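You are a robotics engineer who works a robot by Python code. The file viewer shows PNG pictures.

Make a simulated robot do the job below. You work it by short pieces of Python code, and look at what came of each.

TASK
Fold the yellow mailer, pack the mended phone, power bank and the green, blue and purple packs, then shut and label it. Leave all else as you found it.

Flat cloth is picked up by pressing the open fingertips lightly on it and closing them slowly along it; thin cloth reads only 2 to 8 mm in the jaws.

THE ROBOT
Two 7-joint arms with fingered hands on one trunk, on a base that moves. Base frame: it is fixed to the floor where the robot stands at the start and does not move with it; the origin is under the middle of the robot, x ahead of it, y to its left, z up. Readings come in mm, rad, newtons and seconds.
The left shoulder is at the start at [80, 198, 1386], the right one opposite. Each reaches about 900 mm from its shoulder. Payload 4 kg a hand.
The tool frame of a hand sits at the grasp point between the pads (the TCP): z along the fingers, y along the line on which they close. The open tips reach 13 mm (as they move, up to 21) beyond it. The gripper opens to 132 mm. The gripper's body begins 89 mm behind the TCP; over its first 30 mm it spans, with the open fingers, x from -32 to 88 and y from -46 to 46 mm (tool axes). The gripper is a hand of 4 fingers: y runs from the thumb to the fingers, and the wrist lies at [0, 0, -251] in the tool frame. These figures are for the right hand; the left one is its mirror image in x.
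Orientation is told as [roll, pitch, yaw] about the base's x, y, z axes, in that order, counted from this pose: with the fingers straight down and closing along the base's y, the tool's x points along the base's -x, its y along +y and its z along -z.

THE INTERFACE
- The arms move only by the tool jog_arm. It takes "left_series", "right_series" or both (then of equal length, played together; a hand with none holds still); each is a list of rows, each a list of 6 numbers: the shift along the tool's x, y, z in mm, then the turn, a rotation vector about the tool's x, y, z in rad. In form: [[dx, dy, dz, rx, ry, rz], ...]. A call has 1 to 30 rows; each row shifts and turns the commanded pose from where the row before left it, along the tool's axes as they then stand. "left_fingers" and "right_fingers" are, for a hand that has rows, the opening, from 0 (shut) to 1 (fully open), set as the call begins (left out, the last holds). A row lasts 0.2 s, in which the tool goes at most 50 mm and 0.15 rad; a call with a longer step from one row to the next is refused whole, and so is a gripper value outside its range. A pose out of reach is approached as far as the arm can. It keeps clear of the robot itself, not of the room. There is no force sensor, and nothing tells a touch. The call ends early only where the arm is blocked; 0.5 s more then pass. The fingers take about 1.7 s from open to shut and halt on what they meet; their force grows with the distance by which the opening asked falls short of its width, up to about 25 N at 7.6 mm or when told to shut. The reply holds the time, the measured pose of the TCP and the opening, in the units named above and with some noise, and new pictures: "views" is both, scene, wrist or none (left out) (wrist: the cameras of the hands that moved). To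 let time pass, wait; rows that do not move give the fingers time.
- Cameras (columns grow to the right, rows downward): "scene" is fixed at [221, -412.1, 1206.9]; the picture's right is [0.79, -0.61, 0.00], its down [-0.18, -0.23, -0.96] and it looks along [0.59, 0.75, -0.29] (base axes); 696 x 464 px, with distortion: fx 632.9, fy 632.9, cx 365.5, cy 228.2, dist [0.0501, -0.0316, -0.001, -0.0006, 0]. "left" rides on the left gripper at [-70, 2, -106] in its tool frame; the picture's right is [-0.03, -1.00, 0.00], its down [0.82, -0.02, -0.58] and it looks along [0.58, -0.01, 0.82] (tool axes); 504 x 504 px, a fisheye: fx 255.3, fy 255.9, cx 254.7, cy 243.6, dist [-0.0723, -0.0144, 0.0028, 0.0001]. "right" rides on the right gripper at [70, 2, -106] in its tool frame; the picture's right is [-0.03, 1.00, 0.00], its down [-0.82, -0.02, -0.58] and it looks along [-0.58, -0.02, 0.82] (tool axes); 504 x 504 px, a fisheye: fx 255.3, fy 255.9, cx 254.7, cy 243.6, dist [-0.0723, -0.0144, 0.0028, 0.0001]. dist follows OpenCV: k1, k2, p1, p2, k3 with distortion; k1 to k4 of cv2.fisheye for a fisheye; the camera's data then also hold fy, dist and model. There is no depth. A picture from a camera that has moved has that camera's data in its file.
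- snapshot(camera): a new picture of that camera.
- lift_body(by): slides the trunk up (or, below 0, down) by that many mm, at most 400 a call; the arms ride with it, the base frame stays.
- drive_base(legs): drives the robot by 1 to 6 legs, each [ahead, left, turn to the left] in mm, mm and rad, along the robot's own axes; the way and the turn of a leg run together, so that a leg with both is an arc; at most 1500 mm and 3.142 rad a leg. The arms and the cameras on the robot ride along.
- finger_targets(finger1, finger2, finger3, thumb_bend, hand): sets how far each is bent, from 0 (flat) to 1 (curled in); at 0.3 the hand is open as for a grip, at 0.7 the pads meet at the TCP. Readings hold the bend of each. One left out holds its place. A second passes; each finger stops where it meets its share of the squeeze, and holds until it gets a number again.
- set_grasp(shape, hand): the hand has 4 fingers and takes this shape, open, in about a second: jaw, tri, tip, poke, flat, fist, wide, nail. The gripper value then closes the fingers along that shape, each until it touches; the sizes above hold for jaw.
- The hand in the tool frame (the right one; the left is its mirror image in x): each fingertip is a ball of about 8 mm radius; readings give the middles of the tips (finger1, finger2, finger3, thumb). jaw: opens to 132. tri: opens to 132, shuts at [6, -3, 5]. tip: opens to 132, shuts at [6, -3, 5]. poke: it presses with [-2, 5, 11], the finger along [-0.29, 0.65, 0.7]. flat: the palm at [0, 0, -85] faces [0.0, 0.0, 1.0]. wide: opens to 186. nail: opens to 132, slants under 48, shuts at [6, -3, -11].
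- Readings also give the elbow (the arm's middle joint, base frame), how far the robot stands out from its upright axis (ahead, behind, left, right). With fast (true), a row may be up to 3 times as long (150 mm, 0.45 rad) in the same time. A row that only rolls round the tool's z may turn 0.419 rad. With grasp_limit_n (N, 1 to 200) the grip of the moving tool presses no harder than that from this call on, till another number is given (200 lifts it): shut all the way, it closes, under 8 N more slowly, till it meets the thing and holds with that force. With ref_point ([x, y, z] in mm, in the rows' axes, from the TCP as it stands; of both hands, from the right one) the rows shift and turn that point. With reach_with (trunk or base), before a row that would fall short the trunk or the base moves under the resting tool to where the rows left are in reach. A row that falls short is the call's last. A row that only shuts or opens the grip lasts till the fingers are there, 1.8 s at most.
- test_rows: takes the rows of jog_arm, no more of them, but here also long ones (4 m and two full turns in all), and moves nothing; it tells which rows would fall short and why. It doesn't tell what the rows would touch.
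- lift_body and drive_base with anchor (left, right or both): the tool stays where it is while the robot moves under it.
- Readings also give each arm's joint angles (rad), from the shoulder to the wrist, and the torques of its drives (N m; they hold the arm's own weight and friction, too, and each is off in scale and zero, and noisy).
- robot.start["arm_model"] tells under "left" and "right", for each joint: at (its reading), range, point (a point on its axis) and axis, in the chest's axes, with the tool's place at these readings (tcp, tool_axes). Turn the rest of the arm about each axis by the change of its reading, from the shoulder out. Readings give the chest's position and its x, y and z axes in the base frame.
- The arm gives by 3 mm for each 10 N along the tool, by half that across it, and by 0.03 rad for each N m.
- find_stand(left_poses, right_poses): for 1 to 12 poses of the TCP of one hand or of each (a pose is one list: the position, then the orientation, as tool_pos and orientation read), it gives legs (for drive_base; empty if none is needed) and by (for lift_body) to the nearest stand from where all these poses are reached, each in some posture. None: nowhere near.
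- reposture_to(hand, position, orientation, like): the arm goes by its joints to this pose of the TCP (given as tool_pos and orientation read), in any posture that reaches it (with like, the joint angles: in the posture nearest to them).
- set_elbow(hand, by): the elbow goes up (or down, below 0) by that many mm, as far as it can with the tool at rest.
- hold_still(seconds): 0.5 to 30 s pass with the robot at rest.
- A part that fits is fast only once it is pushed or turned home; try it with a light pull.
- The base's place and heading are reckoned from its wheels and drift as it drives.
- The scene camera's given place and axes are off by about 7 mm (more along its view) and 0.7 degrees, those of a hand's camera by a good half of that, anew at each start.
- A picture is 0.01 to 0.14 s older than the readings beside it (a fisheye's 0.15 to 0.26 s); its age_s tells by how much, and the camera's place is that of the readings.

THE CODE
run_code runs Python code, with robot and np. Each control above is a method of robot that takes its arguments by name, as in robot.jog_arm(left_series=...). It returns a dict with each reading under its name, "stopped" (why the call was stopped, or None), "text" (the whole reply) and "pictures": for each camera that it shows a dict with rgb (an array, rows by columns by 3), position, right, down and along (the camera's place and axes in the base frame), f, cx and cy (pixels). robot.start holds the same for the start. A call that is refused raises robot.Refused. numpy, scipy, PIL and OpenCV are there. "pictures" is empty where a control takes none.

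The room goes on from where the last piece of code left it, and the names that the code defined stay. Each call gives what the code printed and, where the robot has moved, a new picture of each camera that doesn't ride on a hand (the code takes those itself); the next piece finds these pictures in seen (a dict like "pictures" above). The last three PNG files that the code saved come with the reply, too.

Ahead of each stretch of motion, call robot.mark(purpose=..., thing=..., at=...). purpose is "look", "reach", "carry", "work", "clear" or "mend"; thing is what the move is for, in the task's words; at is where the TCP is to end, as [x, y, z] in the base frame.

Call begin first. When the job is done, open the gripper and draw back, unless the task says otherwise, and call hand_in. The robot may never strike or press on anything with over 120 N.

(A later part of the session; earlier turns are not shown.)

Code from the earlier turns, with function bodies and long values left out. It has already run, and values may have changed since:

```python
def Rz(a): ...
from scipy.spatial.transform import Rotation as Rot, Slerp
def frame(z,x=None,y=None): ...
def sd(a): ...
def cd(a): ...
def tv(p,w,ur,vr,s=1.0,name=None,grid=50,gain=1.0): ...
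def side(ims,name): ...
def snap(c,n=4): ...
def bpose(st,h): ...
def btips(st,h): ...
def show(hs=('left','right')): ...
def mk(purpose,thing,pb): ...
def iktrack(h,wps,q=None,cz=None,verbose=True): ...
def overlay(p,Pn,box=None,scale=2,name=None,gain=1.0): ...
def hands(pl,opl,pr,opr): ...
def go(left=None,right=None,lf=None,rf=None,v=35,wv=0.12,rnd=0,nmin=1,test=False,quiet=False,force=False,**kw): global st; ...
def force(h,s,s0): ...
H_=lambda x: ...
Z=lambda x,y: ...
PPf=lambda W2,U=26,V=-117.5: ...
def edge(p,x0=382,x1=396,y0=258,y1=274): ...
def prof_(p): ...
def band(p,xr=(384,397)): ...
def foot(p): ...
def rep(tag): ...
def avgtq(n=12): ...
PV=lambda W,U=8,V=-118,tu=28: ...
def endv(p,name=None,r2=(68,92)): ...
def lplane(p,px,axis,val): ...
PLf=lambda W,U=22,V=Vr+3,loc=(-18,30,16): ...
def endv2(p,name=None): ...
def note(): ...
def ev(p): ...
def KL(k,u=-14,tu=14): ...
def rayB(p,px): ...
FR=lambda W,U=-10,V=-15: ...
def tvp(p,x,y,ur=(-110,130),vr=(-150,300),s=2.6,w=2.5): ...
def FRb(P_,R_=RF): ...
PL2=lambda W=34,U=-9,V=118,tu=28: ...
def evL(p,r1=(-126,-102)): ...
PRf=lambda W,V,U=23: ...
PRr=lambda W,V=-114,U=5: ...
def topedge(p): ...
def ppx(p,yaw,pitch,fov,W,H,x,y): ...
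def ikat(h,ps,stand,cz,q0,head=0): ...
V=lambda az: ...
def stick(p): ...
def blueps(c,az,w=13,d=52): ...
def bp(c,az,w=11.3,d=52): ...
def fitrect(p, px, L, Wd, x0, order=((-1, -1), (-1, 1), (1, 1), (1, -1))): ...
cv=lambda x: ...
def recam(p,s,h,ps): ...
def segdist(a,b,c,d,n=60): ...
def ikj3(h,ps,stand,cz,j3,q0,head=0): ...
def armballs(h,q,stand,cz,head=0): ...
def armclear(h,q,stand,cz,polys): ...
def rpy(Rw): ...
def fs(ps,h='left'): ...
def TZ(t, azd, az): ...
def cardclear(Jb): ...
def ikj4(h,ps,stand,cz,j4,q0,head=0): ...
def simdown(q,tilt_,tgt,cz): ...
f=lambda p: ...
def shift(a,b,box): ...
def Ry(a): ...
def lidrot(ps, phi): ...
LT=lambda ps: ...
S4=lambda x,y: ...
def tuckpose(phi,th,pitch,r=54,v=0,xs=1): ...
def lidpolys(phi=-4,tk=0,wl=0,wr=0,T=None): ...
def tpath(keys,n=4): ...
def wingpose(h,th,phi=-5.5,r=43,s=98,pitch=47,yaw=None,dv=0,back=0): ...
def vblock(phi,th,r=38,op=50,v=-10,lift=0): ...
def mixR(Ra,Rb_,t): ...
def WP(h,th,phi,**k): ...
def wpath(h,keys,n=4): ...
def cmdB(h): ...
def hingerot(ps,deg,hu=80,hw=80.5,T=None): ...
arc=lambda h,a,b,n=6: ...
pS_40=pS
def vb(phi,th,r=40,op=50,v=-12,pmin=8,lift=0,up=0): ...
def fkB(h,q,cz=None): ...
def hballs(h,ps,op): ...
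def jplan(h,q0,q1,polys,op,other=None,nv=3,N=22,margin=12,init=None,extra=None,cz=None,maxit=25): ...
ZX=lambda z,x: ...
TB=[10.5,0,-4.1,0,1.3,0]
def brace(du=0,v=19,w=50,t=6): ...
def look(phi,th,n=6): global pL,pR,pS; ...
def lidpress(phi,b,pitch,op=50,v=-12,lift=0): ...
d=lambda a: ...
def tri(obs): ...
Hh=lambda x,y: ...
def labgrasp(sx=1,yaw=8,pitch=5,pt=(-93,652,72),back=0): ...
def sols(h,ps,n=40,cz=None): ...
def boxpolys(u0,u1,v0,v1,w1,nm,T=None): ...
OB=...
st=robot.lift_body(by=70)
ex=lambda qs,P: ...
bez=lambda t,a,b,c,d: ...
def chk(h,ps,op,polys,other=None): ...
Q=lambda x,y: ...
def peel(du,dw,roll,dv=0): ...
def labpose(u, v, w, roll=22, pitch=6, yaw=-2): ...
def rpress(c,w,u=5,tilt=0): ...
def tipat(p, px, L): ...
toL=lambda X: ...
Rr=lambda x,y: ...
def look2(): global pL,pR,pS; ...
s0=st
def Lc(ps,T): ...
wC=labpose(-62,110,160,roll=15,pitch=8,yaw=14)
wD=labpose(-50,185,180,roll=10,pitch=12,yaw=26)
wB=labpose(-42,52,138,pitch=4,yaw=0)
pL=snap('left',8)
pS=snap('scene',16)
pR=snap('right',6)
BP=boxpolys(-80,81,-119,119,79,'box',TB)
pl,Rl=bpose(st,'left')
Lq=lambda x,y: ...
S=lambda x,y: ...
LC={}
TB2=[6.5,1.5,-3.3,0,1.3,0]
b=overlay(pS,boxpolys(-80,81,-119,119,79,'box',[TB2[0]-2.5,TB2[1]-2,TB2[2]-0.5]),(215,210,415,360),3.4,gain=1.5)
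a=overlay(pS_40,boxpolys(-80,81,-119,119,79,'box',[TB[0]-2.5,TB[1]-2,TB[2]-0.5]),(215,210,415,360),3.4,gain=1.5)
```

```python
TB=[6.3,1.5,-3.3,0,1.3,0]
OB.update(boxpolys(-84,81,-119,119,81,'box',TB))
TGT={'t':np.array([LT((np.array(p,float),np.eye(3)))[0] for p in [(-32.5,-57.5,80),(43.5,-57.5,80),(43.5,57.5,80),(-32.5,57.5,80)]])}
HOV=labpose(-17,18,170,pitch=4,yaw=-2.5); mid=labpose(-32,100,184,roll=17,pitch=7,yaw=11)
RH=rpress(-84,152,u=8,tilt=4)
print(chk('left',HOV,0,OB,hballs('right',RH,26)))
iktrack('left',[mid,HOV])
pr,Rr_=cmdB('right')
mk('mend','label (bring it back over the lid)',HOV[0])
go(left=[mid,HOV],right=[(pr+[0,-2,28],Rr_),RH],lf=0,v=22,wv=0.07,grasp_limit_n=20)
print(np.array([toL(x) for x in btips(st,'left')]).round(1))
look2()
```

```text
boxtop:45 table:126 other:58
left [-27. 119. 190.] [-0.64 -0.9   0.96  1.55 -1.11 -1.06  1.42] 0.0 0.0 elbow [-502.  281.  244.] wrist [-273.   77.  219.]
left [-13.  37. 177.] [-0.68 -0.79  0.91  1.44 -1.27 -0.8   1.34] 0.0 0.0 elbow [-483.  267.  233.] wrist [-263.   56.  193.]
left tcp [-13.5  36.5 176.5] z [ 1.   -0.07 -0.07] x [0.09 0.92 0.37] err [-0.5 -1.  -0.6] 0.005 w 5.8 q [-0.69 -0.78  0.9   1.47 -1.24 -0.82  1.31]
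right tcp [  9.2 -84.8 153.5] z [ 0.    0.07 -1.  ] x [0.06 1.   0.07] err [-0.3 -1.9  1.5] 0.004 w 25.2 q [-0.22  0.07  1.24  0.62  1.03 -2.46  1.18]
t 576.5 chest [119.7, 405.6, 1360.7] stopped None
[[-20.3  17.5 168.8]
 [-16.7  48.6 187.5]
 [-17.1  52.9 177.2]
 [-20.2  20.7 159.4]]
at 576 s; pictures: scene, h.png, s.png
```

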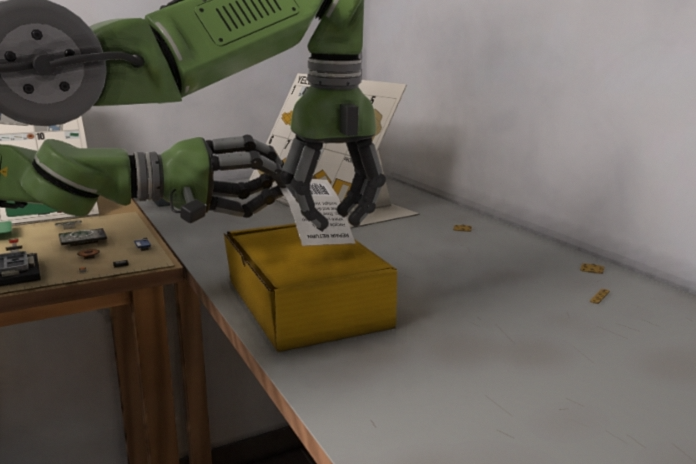

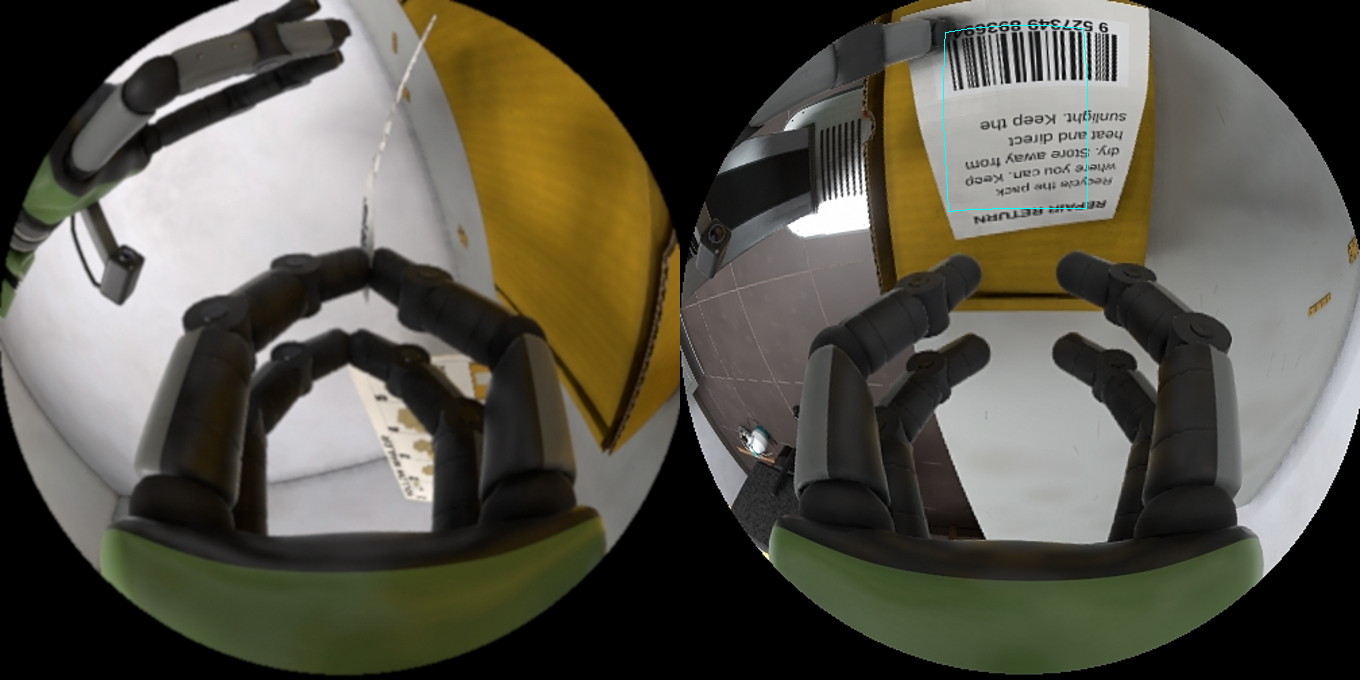

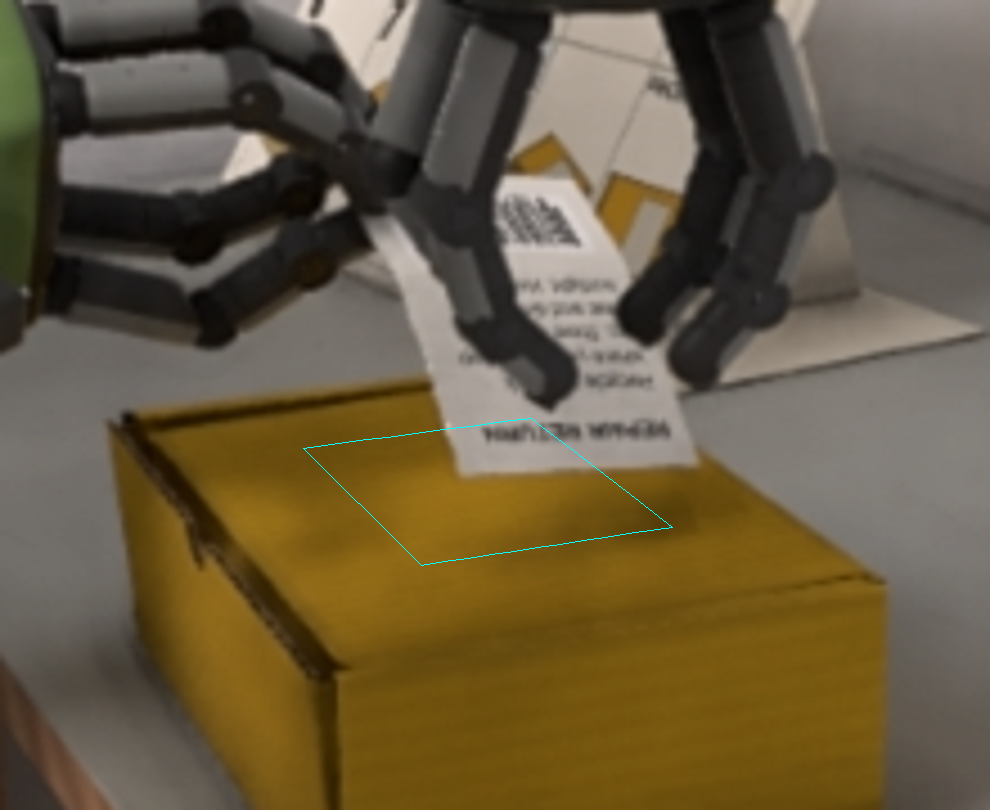

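```python
S=lambda x,y:(x/4.5+200-.5,y/4.5+140-.5)
for n,s_,r_ in [('near',(460,477),(955,240)),('far',(698,465),(1114,218))]:
    X,e=tri([(pS,S(*s_)),(pR,Rr(*r_))]); print(n,toL(X).round(1),e)
X,e=tri([(pL,(436/1.35-.5,14/1.35-.5)),(pR,Rr(955,240))]); print('near L/R',toL(X).round(1),e)
Rp=rpress(-55,92,u=10,tilt=-4); Rh=hballs('right',Rp,26)
q=np.array(st['left_joint angles'])
for (u,v,w,ro,op) in [(-19,27,138,22,0),(-19,28,126,42,0),(-19,28,115,62,0),(-19,27,108,85,0),(-19,27,108,85,14),(-19,55,104,95,14),(-30,90,115,95,14)]:
    ps=labpose(u,v,w,roll=ro,pitch=2,yaw=-1); q=iktrack('left',[ps],q); print('   ',chk('left',ps,op,OB,Rh),hands(ps,op,Rp,26))
```

```text
near [-23.8 -66.7 107.5] [0.1, 0.1]
far [ 53.1 -57.5  98.1] [1.4, 1.4]
near L/R [-23.6 -66.4 108.8] [0.1, 0.1]
left [-15.  47. 145.] [-0.67 -0.71  0.76  1.42 -1.42 -0.81  1.51] 0.0 0.0 elbow [-484.  268.  218.] wrist [-266.   62.  153.]
    boxtop:12 table:91 other:30 hands R:palm L:mid+y-x 30
left [-15.  44. 138.] [-0.69 -0.72  0.81  1.35 -1.46 -0.85  1.23] 0.0 0.0 elbow [-479.  265.  221.] wrist [-266.   57.  145.]
    boxtop:6 table:72 other:26 hands R:prox-y+x L:mid+y-x 26
left [-15.  39. 131.] [-0.71 -0.71  0.85  1.27 -1.49 -0.89  0.95] 0.0 0.0 elbow [-473.  261.  222.] wrist [-267.   50.  135.]
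    boxtop:6 table:50 other:20 hands R:prox-y+x L:mid+y-x 20
left [-16.  31. 126.] [-0.74 -0.71  0.9   1.17 -1.52 -0.94  0.62] 0.0 0.0 elbow [-465.  255.  225.] wrist [-267.   41.  127.]
    boxtop:13 table:38 other:19 hands R:prox-y+x L:mid+y+x 19
left [-16.  31. 126.] [-0.74 -0.71  0.9   1.17 -1.52 -0.94  0.62] 0.0 0.0 elbow [-465.  255.  225.] wrist [-267.   41.  127.]
    boxtop:12 table:38 other:16 hands R:prox-y+x L:mid+y+x 16
left [-15.  56. 122.] [-0.66 -0.76  0.91  1.18 -1.62 -0.86  0.5 ] 0.0 0.0 elbow [-477.  261.  229.] wrist [-266.   66.  121.]
    boxtop:8 table:33 other:34 hands R:prox-y+x L:prox+y+x 34
left [-24.  92. 133.] [-0.56 -0.88  0.93  1.29 -1.7  -0.75  0.51] 0.0 0.0 elbow [-505.  275.  238.] wrist [-275.  102.  132.]
    boxtop:19 table:44 other:52 hands R:cam L:tip+y+x 52
at 576 s; pictures: none, as the robot has not moved
```

```python
PT=np.array([-18,-6,2.])
def lab2(u,v,w,al=22,yaw=-8,pitch=5):
    Rb=frame((cd(pitch),0,-sd(pitch)),x=(0,1,0)); RX=lambda a:Rot.from_rotvec(np.radians(a)*np.array([1.,0,0])).as_matrix()
    Rb=RX(al-22)@Rz(np.radians(yaw))@RX(22)@Rb
    return LT((np.array([u,v,w],float)-Rb@PT,Rb))
pl,Rl=bpose(st,'left'); print('pinch now',toL(pl+Rl@PT))
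Rp=rpress(-57,90,u=8,tilt=-4); Rh=hballs('right',Rp,26)
q=np.array(st['left_joint angles'])
for (u,v,w,al) in [(-20,22,147,22),(-20,28,132,22),(-20,29,122,45),(-20,26,113,65),(-20,20,109,85)]:
    ps=lab2(u,v,w,al); q=iktrack('left',[ps],q); print('   ',chk('left',ps,10,OB,Rh))
L1=lab2(-20,22,147); L2=lab2(-20,28,132)
mk('mend','label (lay its free edge on the lid again)',L2[0])
go(left=[L1,L2],right=[rpress(-74,140,u=8,tilt=0),rpress(-60,122,u=8,tilt=-4)],v=8,wv=0.05)
look2()
```

```text
pinch now [-20.78  19.32 164.07]
left [-11.  39. 159.] [-0.59 -0.8   0.86  1.47 -1.33 -0.6   1.28] 0.0 0.0 elbow [-495.  270.  228.] wrist [-258.   80.  180.]
    boxtop:26 table:107 other:10
left [-11.  45. 144.] [-0.57 -0.77  0.8   1.47 -1.39 -0.57  1.34] 0.0 0.0 elbow [-497.  270.  224.] wrist [-258.   86.  165.]
    boxtop:11 table:92 other:23
left [-11.  40. 139.] [-0.63 -0.81  0.93  1.36 -1.33 -0.67  0.95] 0.0 0.0 elbow [-487.  267.  233.] wrist [-259.   71.  168.]
    boxtop:11 table:80 other:18
left [-12.  31. 132.] [-0.69 -0.8   1.    1.25 -1.3  -0.8   0.67] 0.0 0.0 elbow [-473.  260.  237.] wrist [-260.   51.  165.]
    boxtop:13 table:63 other:11
left [-12.  18. 128.] [-0.76 -0.77  1.06  1.14 -1.28 -0.94  0.4 ] 0.0 0.0 elbow [-459.  248.  239.] wrist [-261.   26.  161.]
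    boxtop:19 table:54 other:3
left tcp [-11.8  44.9 144.8] z [ 0.98 -0.16 -0.08] x [0.18 0.91 0.38] err [-1.2 -0.1  0.4] 0.004 w 5.8 q [-0.58 -0.77  0.8   1.48 -1.39 -0.58  1.34]
right tcp [  9.6 -59.8 123.2] z [-0.   -0.07 -1.  ] x [ 0.06  1.   -0.07] err [-1.2 -1.   1.2] 0.003 w 25.2 q [-0.34  0.14  1.11  0.61  0.83 -2.39  1.2 ]
t 578.0 chest [119.6, 406.1, 1360.8] stopped None
at 578 s; pictures: scene, h.png, s.png
```

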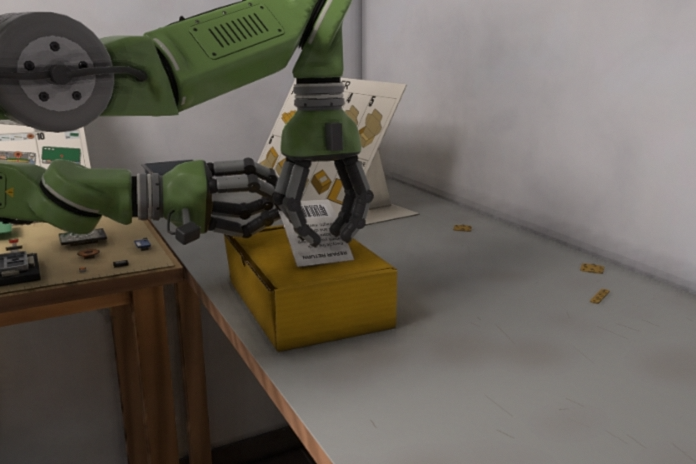

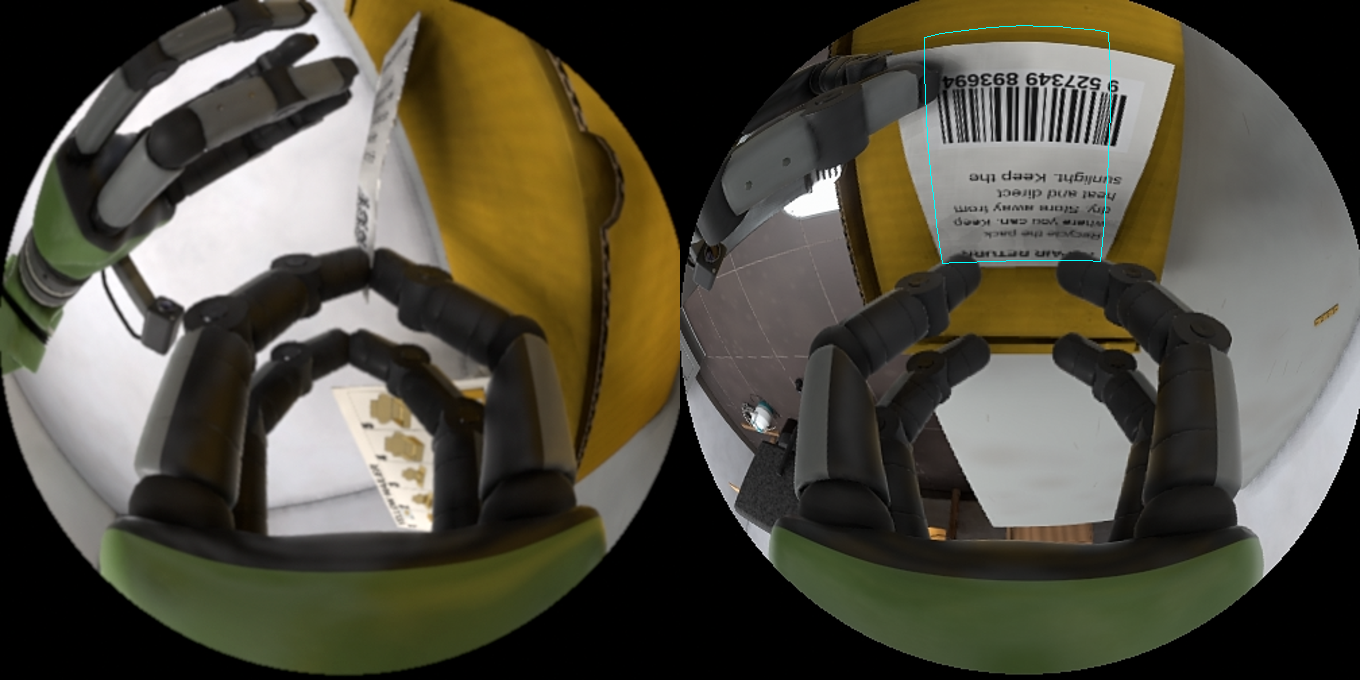

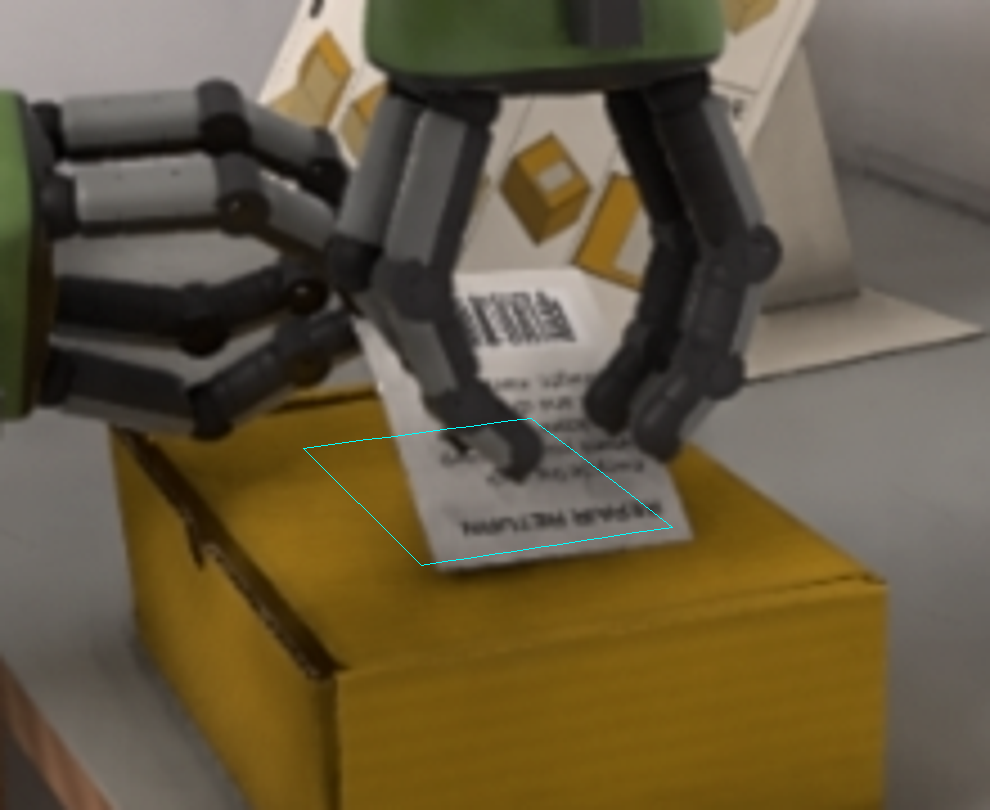

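```python
s0=st
Rp=rpress(-59,88,u=11,tilt=-5); Rh=hballs('right',rpress(-59,93,u=11,tilt=-5),26)
L3=lab2(-20,28,121,45); L4=lab2(-20,25,112,65); L5=lab2(-20,22,108.5,80)
for ps in (L3,L4,L5): print(chk('left',ps,6,OB,Rh),hands(ps,6,rpress(-59,93,u=11,tilt=-5),26))
mk('work','label (press it on the lid)',Rp[0])
go(left=[L3],right=[Rp],v=7,wv=0.08)
print(force('right',st,s0),force('left',st,s0),np.array([toL(x) for x in btips(st,'right')]).round(1))
look2()
```

```text
boxtop:11 table:79 other:23 hands R:cam L:dist+y+x 23
boxtop:12 table:62 other:14 hands R:prox-y+x L:mid+y-x 14
boxtop:17 table:55 other:11 hands R:prox-y+x L:mid+y+x 11
left tcp [-12.2  38.9 140.6] z [ 0.99 -0.12 -0.11] x [0.17 0.69 0.7 ] err [-1.1 -0.1  2.5] 0.005 w 5.8 q [-0.64 -0.81  0.93  1.36 -1.33 -0.69  0.96]
right tcp [ 15.  -58.5  94.4] z [ 0.   -0.09 -1.  ] x [ 0.06  0.99 -0.08] err [ 1.1 -0.5  6.4] 0.009 w 25.9 q [-0.35  0.17  0.99  0.65  0.76 -2.3   1.15]
t 579.9 chest [118.4, 405.9, 1359.1] stopped None
(array([  2.9,   1.2, -11.7]), 12.1) (array([4.7, 0.2, 0.1]), 4.7) [[ 32.7 -41.9  88.8]
 [ 33.5 -77.8  91.2]
 [ -8.1 -77.9  90.6]
 [-10.2 -41.5  87.6]]
at 580 s; pictures: scene, h.png, s.png
```

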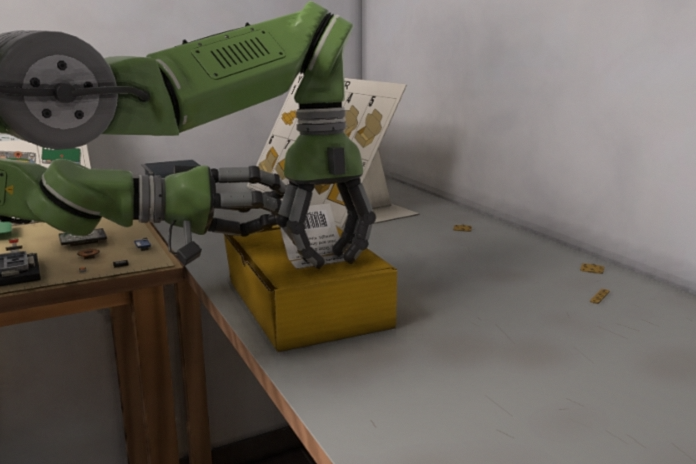

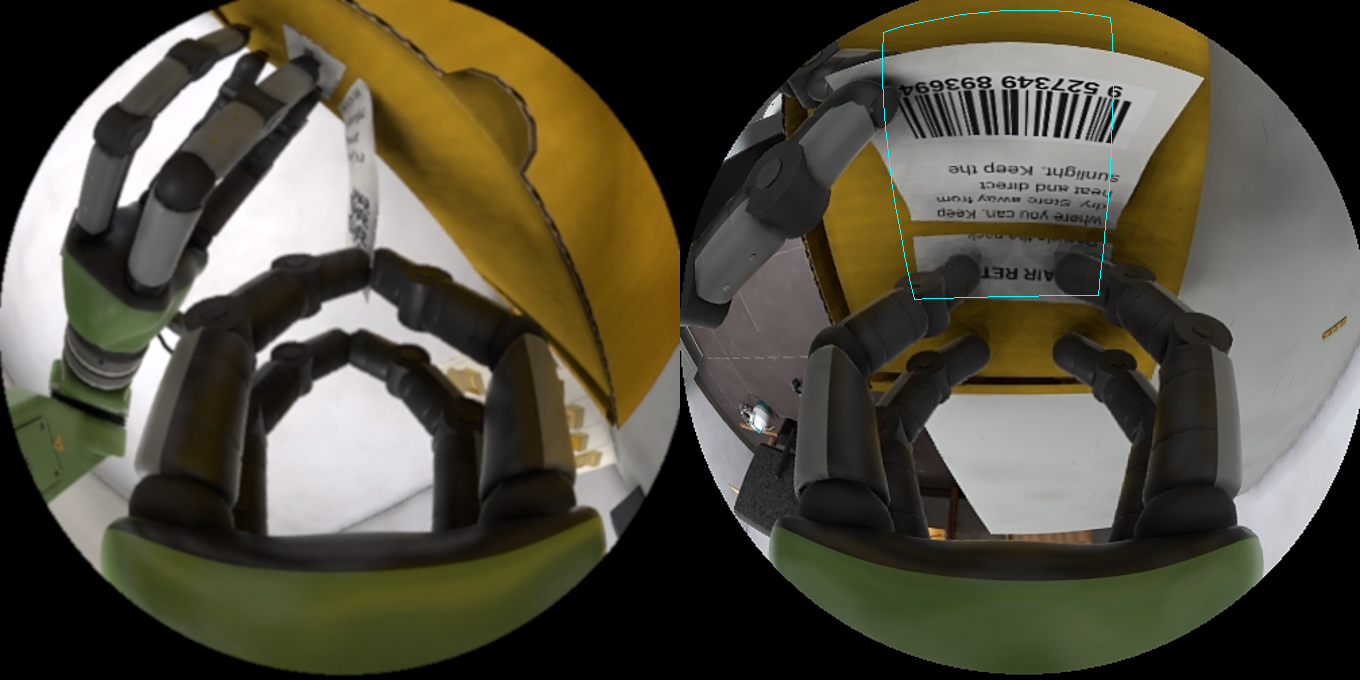

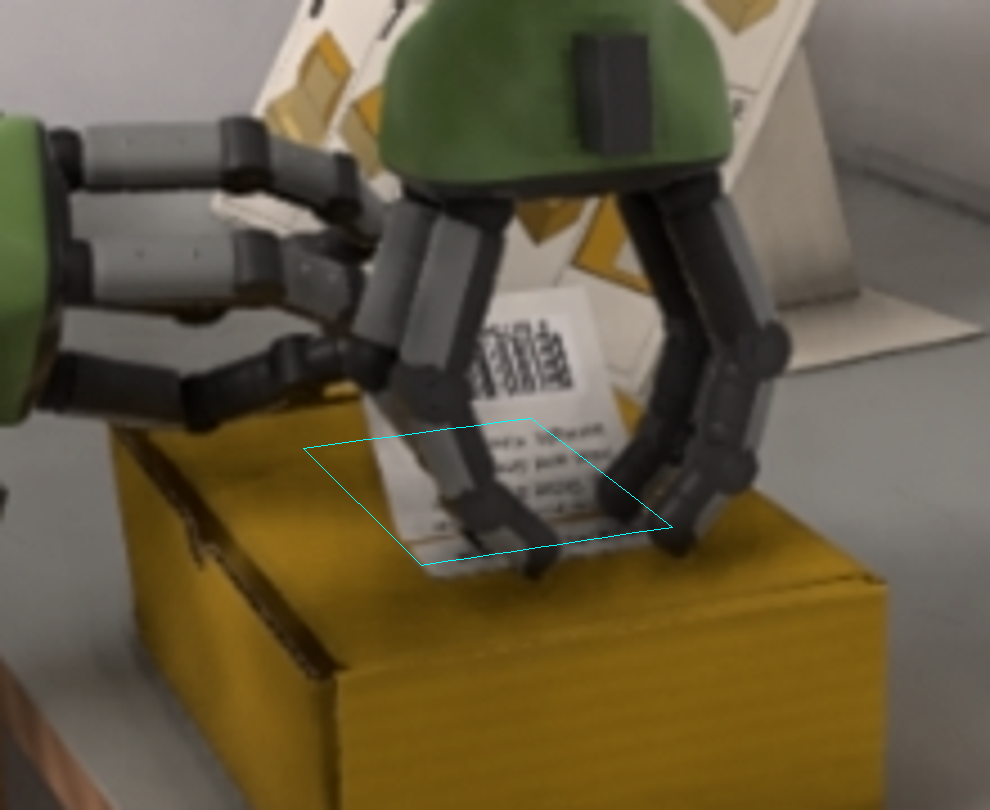

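```python
pR=snap('right',10); pL=snap('left',10)
a=overlay(pR,{},(150,100,350,235),4.2,gain=1.6); b=overlay(pL,{},(190,0,310,140),4.2,gain=1.5); side([a,b],'s.png')
tv(pR,80,(-50,60),(-80,30),s=7,name='h.png',grid=10,gain=1.7);
```

```text
at 580 s; pictures: s.png, h.png
```

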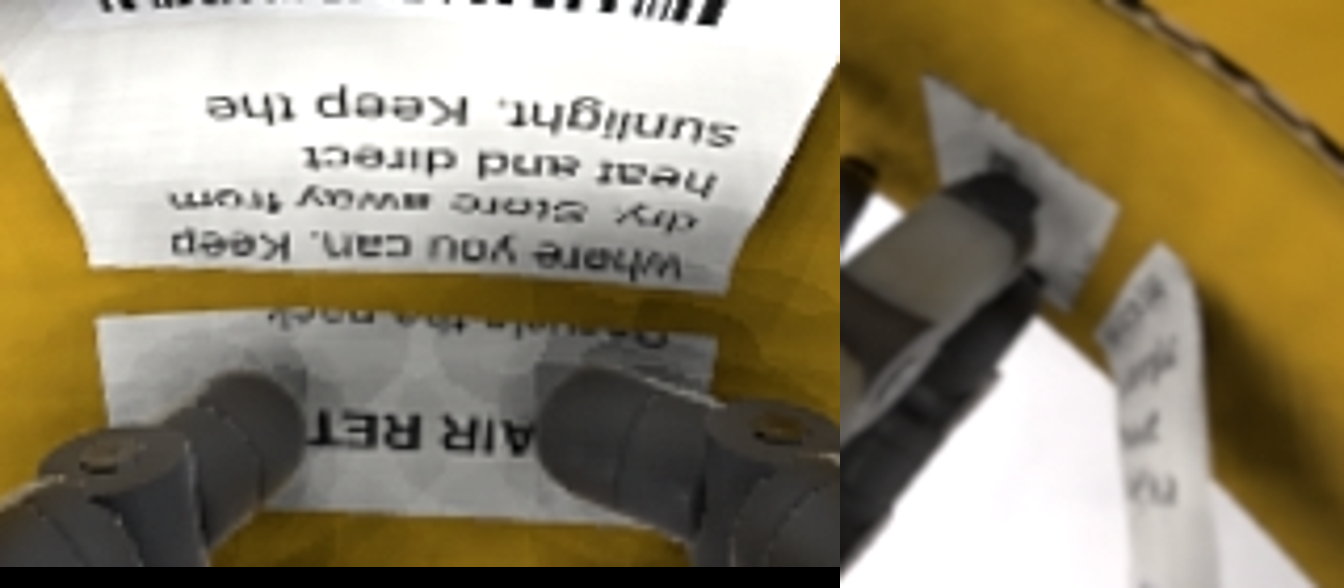

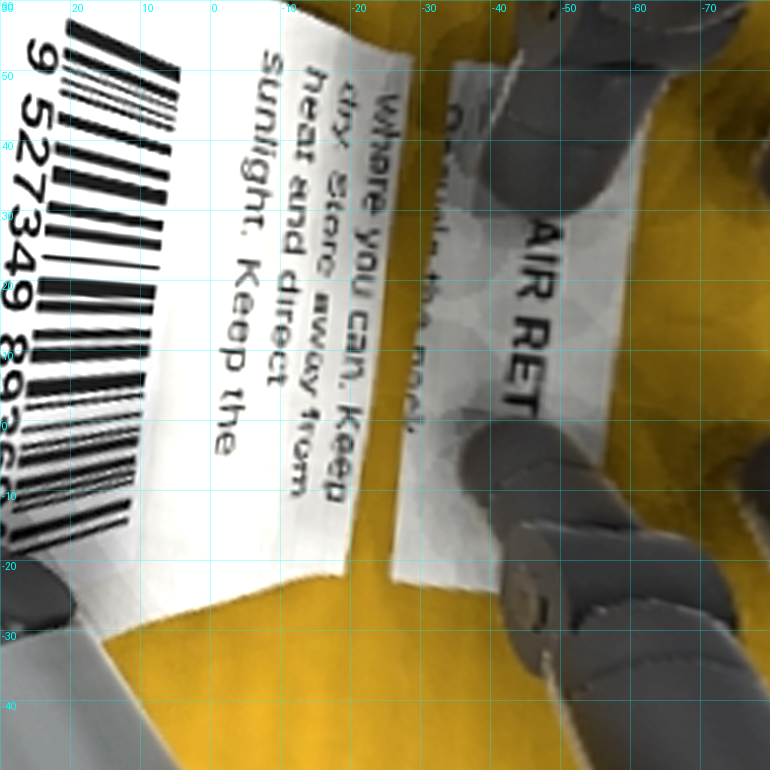

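```python
Rn=bpose(st,'right'); Rh=hballs('right',Rn,26); q=np.array(st['left_joint angles'])
PP=[lab2(-17,25,115,65),lab2(-16,27,112,88),lab2(-16,36,110,100),lab2(-16,50,108,105)]
for ps in PP: q=iktrack('left',[ps],q); print('   ',chk('left',ps,16,OB,Rh),hands(ps,16,Rn,26))
s1=st
mk('work','label (peel the thumb off it)',PP[1][0])
go(left=PP[:2],lf=16,v=6,wv=0.09,grasp_limit_n=200)
print(force('right',st,s1),force('left',st,s1),np.array([toL(x) for x in btips(st,'left')]).round(1))
look2()
```

```text
left [ -9.  29. 134.] [-0.68 -0.8   1.01  1.25 -1.29 -0.79  0.65] 0.0 0.0 elbow [-473.  257.  236.] wrist [-257.   50.  167.]
    boxtop:14 table:65 other:10 hands R:prox-y+x L:mid+y-x 10
left [ -8.  24. 130.] [-0.73 -0.78  1.08  1.13 -1.28 -0.91  0.33] 0.0 0.0 elbow [-460.  248.  240.] wrist [-257.   31.  163.]
    boxtop:22 table:57 other:6 hands R:prox-y+x L:mid+y+x 6
left [ -8.  29. 127.] [-0.74 -0.78  1.1   1.09 -1.3  -0.95  0.18] 0.0 0.0 elbow [-458.  246.  242.] wrist [-257.   29.  157.]
    boxtop:15 table:53 other:6 hands R:prox-y+x L:mid+y+x 6
left [ -7.  42. 124.] [-0.71 -0.8   1.11  1.08 -1.34 -0.93  0.11] 0.0 0.0 elbow [-463.  249.  243.] wrist [-257.   39.  153.]
    boxtop:9 table:50 other:16 hands R:prox-y+x L:prox+y+x 16
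left tcp [ -6.8  24.  132. ] z [ 0.99 -0.03 -0.13] x [0.13 0.03 0.99] err [1.1 0.1 1.7] 0.002 w 14.3 q [-0.74 -0.76  1.06  1.13 -1.29 -0.92  0.34]
t 583.1 chest [117.4, 406.3, 1364.0] stopped None
(array([-2.4, -0.2,  2.2]), 3.2) (array([ 4.4, -1.1, -1.1]), 4.7) [[-13.4  16.7 113.9]
 [ -6.6  14.7 149.3]
 [ -7.   32.4 149.3]
 [-14.8  37.4 113.3]]
at 583 s; pictures: scene, h.png, s.png
```

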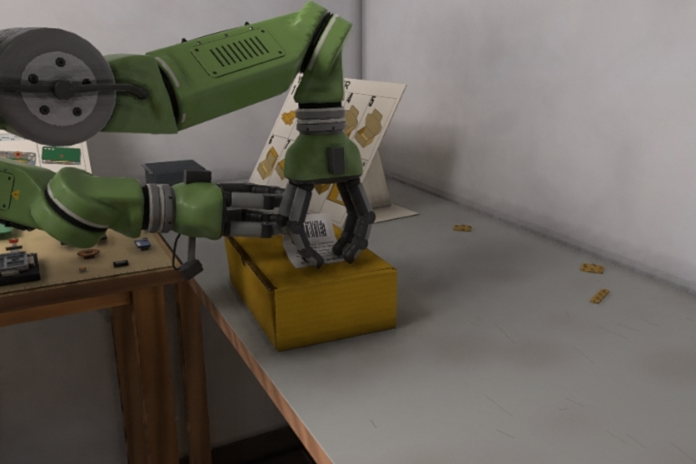

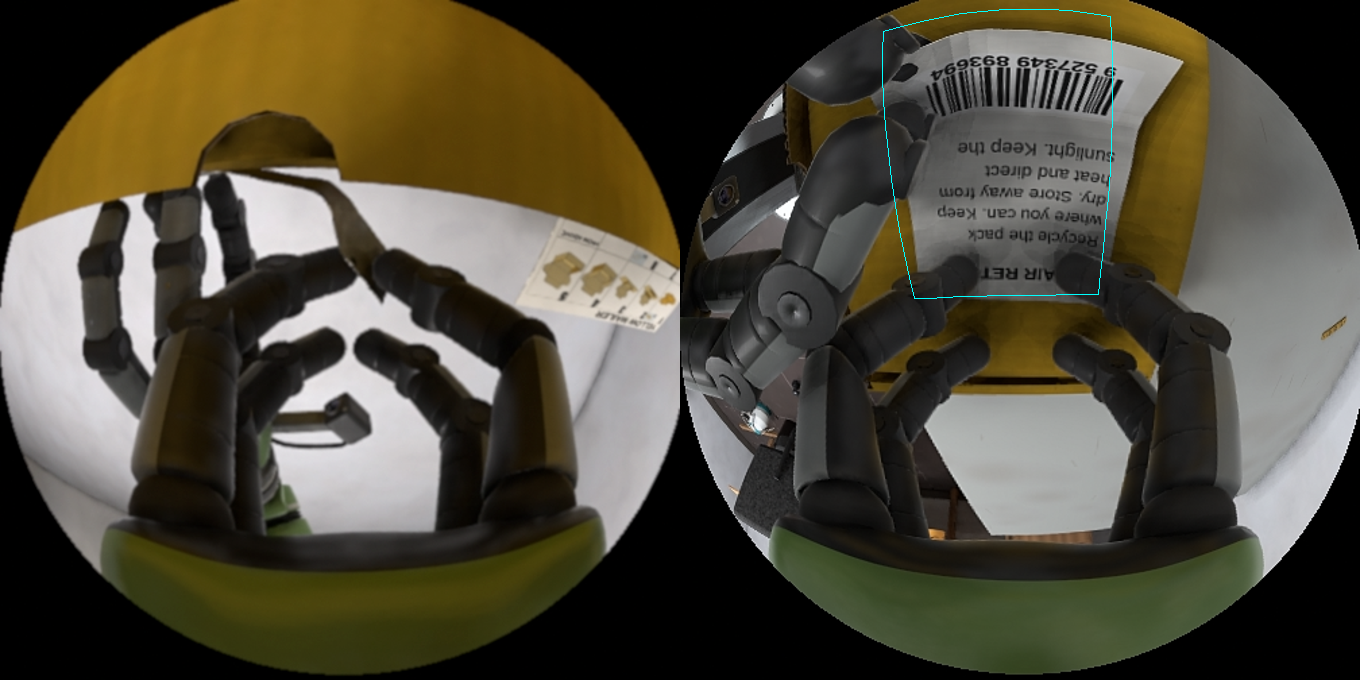

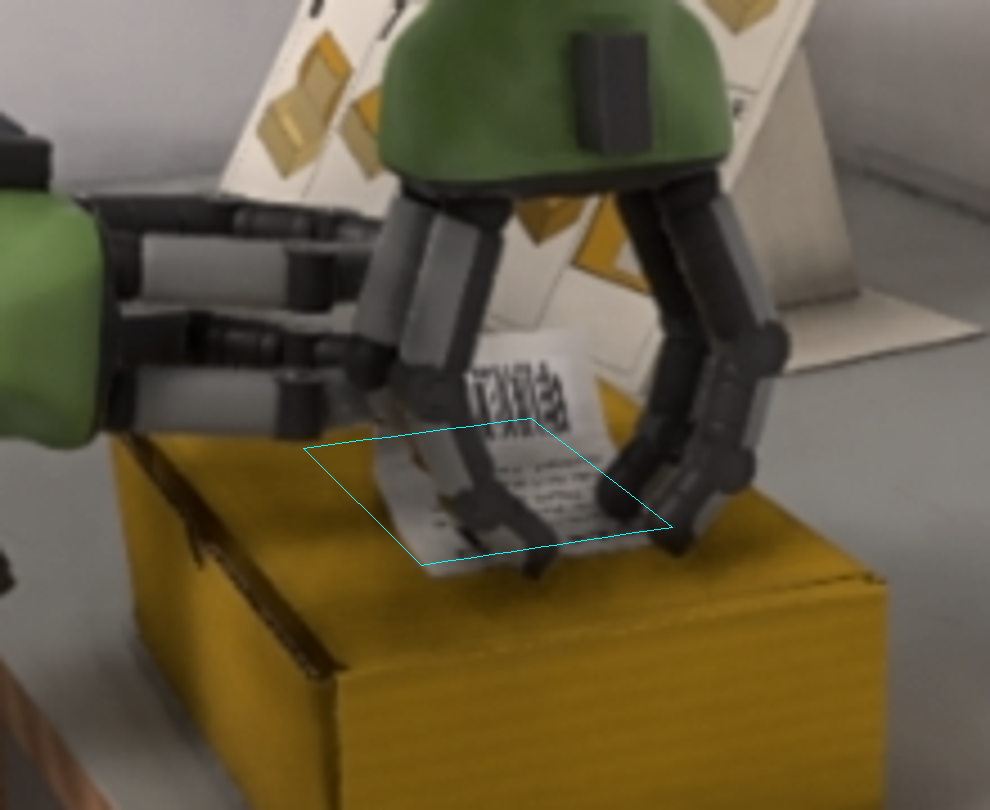

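```python
pR=snap('right',10); pL=snap('left',10)
a=overlay(pR,{},(110,0,230,130),5.5,gain=2.0); b=overlay(pL,{},(200,110,330,280),5.3,gain=1.7); side([a,b],'s.png')
print(st['left_gripper_width'],[ (k,st[k]) for k in st if 'bend' in k or 'finger' in k.lower()][:6])
```

```text
14.3 [('left_bend', [0.72, 0.7, 0.69, 0.63]), ('left_fingertips', [[-18.0, 4.5, 3.2], [17.9, 7.8, 5.3], [18.4, -9.9, 5.4], [-18.1, -16.2, 2.5]]), ('right_bend', [0.63, 0.62, 0.62, 0.61]), ('right_fingertips', [[18.1, 20.6, 5.2], [-17.9, 21.4, 4.9], [-18.2, -20.2, 5.2], [18.3, -22.4, 5.1]])]
at 583 s; pictures: s.png
```

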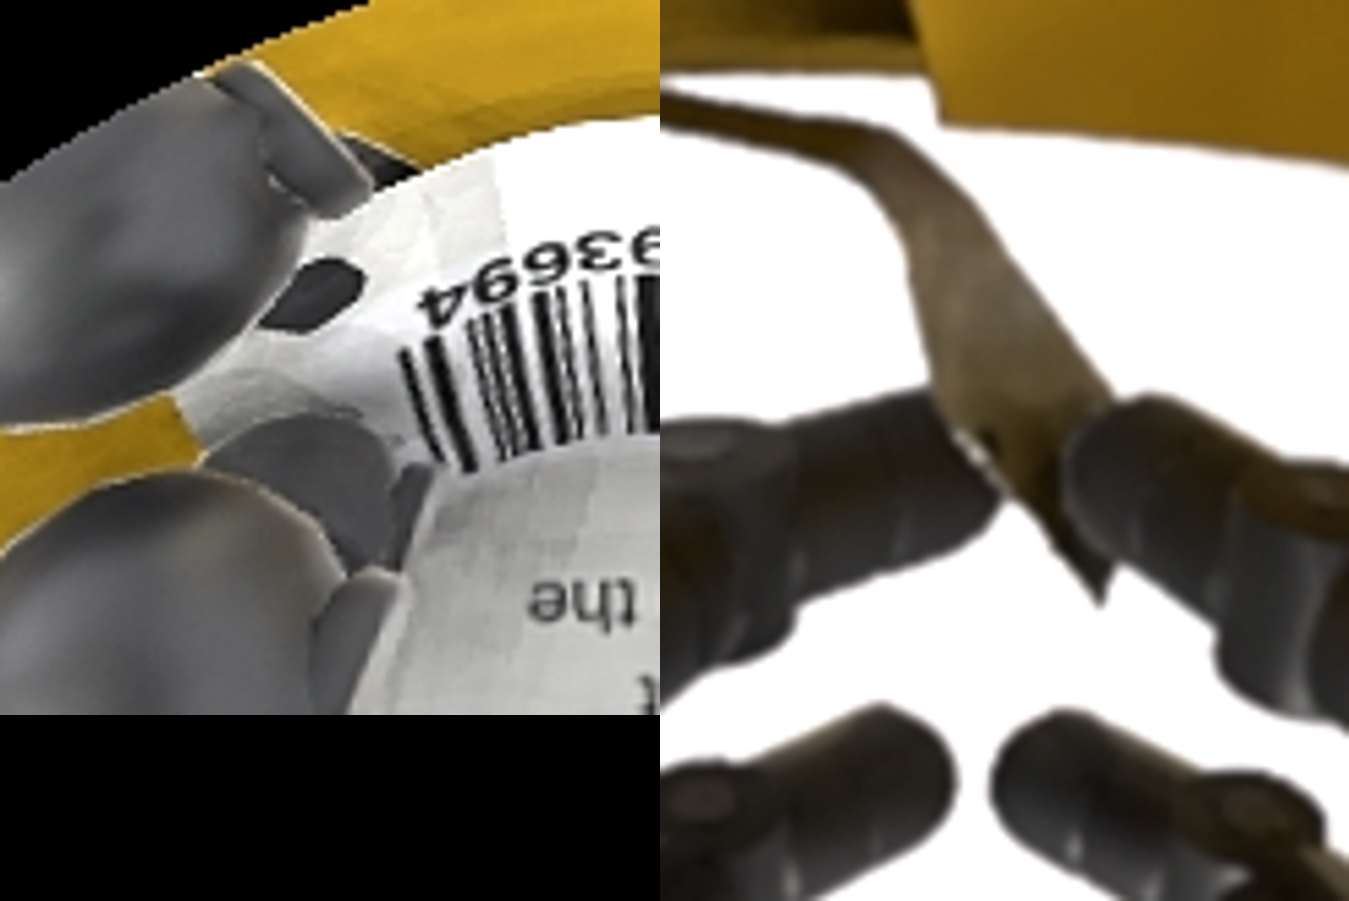

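```python
s1=st; pS_b4=pS
P2=lab2(-16,34,108,94)
print(chk('left',P2,24,OB,Rh))
mk('work','label (peel the thumb off it)',P2[0])
go(left=[P2],lf=24,v=3,wv=0.05)
print(force('right',st,s1),force('left',st,s1),np.array([toL(x) for x in btips(st,'left')]).round(1),st['left_fingertips'])
look2()
```

```text
boxtop:17 table:52 other:6
left tcp [ -7.9  28.3 126.4] z [ 0.99 -0.01 -0.13] x [ 0.13 -0.08  0.99] err [-0.3 -0.7  0.8] 0.004 w 24.8 q [-0.73 -0.77  1.07  1.11 -1.3  -0.92  0.26]
t 584.3 chest [117.2, 406.4, 1364.0] stopped None
(array([ 0.4, -0.2, -0.4]), 0.6) (array([-3.5,  0.3,  1. ]), 3.7) [[-12.7   6.3 106.5]
 [ -8.1   6.3 142.2]
 [ -8.7  44.2 144.6]
 [-14.   47.2 108.2]] [[-17.9, 21.2, 4.8], [18.0, 18.6, 4.7], [17.6, -19.4, 5.4], [-19.3, -19.8, 5.0]]
at 584 s; pictures: scene, h.png, s.png
```

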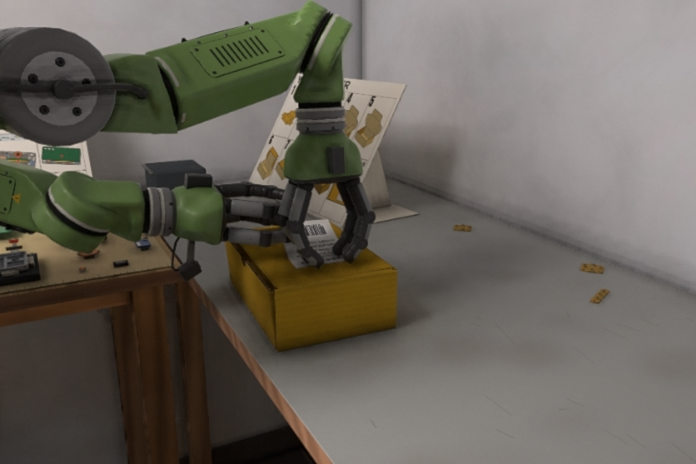

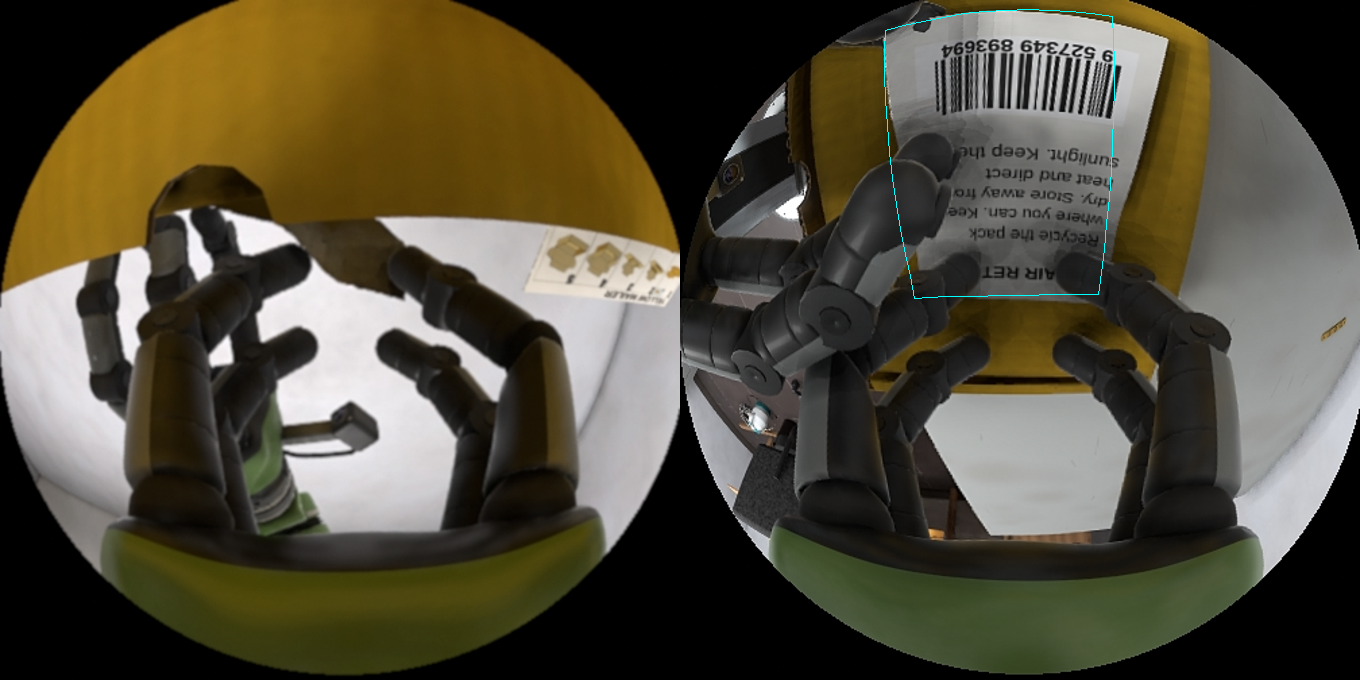

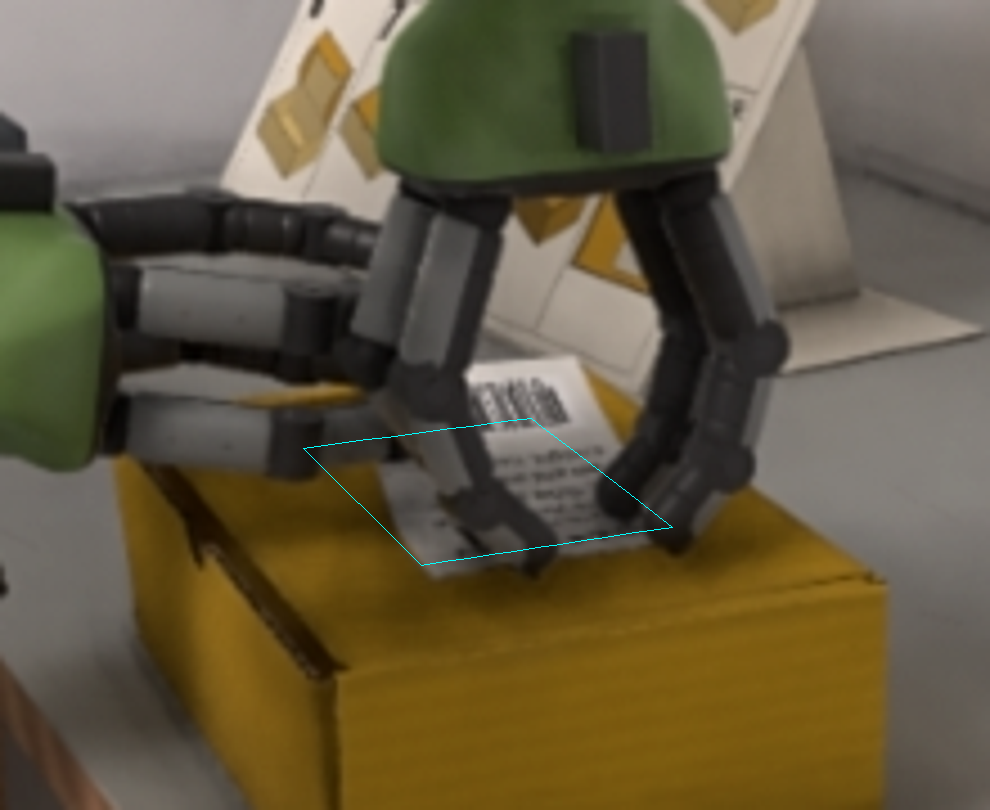

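```python
s1=st
P3=lab2(-16,46,107,96)
mk('work','label (peel the thumb off it)',P3[0])
go(left=[P3],v=3,wv=0.05)
print(force('right',st,s1),force('left',st,s1),np.array([toL(x) for x in btips(st,'left')]).round(1),st['left_fingertips'])
look2()
```

```text
left tcp [ -6.6  40.4 124.8] z [ 0.99 -0.01 -0.12] x [ 0.12 -0.12  0.99] err [0.3 0.  0.5] 0.005 w 17.0 q [-0.7  -0.79  1.07  1.12 -1.33 -0.89  0.24]
t 585.9 chest [117.5, 406.4, 1364.0] stopped None
(array([ 0.7,  0.4, -1.1]), 1.4) (array([-0.5,  0.3,  0.1]), 0.6) [[-12.2  27.  105. ]
 [ -7.6  22.3 140.4]
 [ -8.8  49.2 143.6]
 [-13.   57.5 108.6]] [[-17.9, 13.3, 4.9], [18.1, 14.1, 4.8], [18.1, -13.0, 4.4], [-17.8, -17.4, 5.0]]
at 586 s; pictures: scene, h.png, s.png
```

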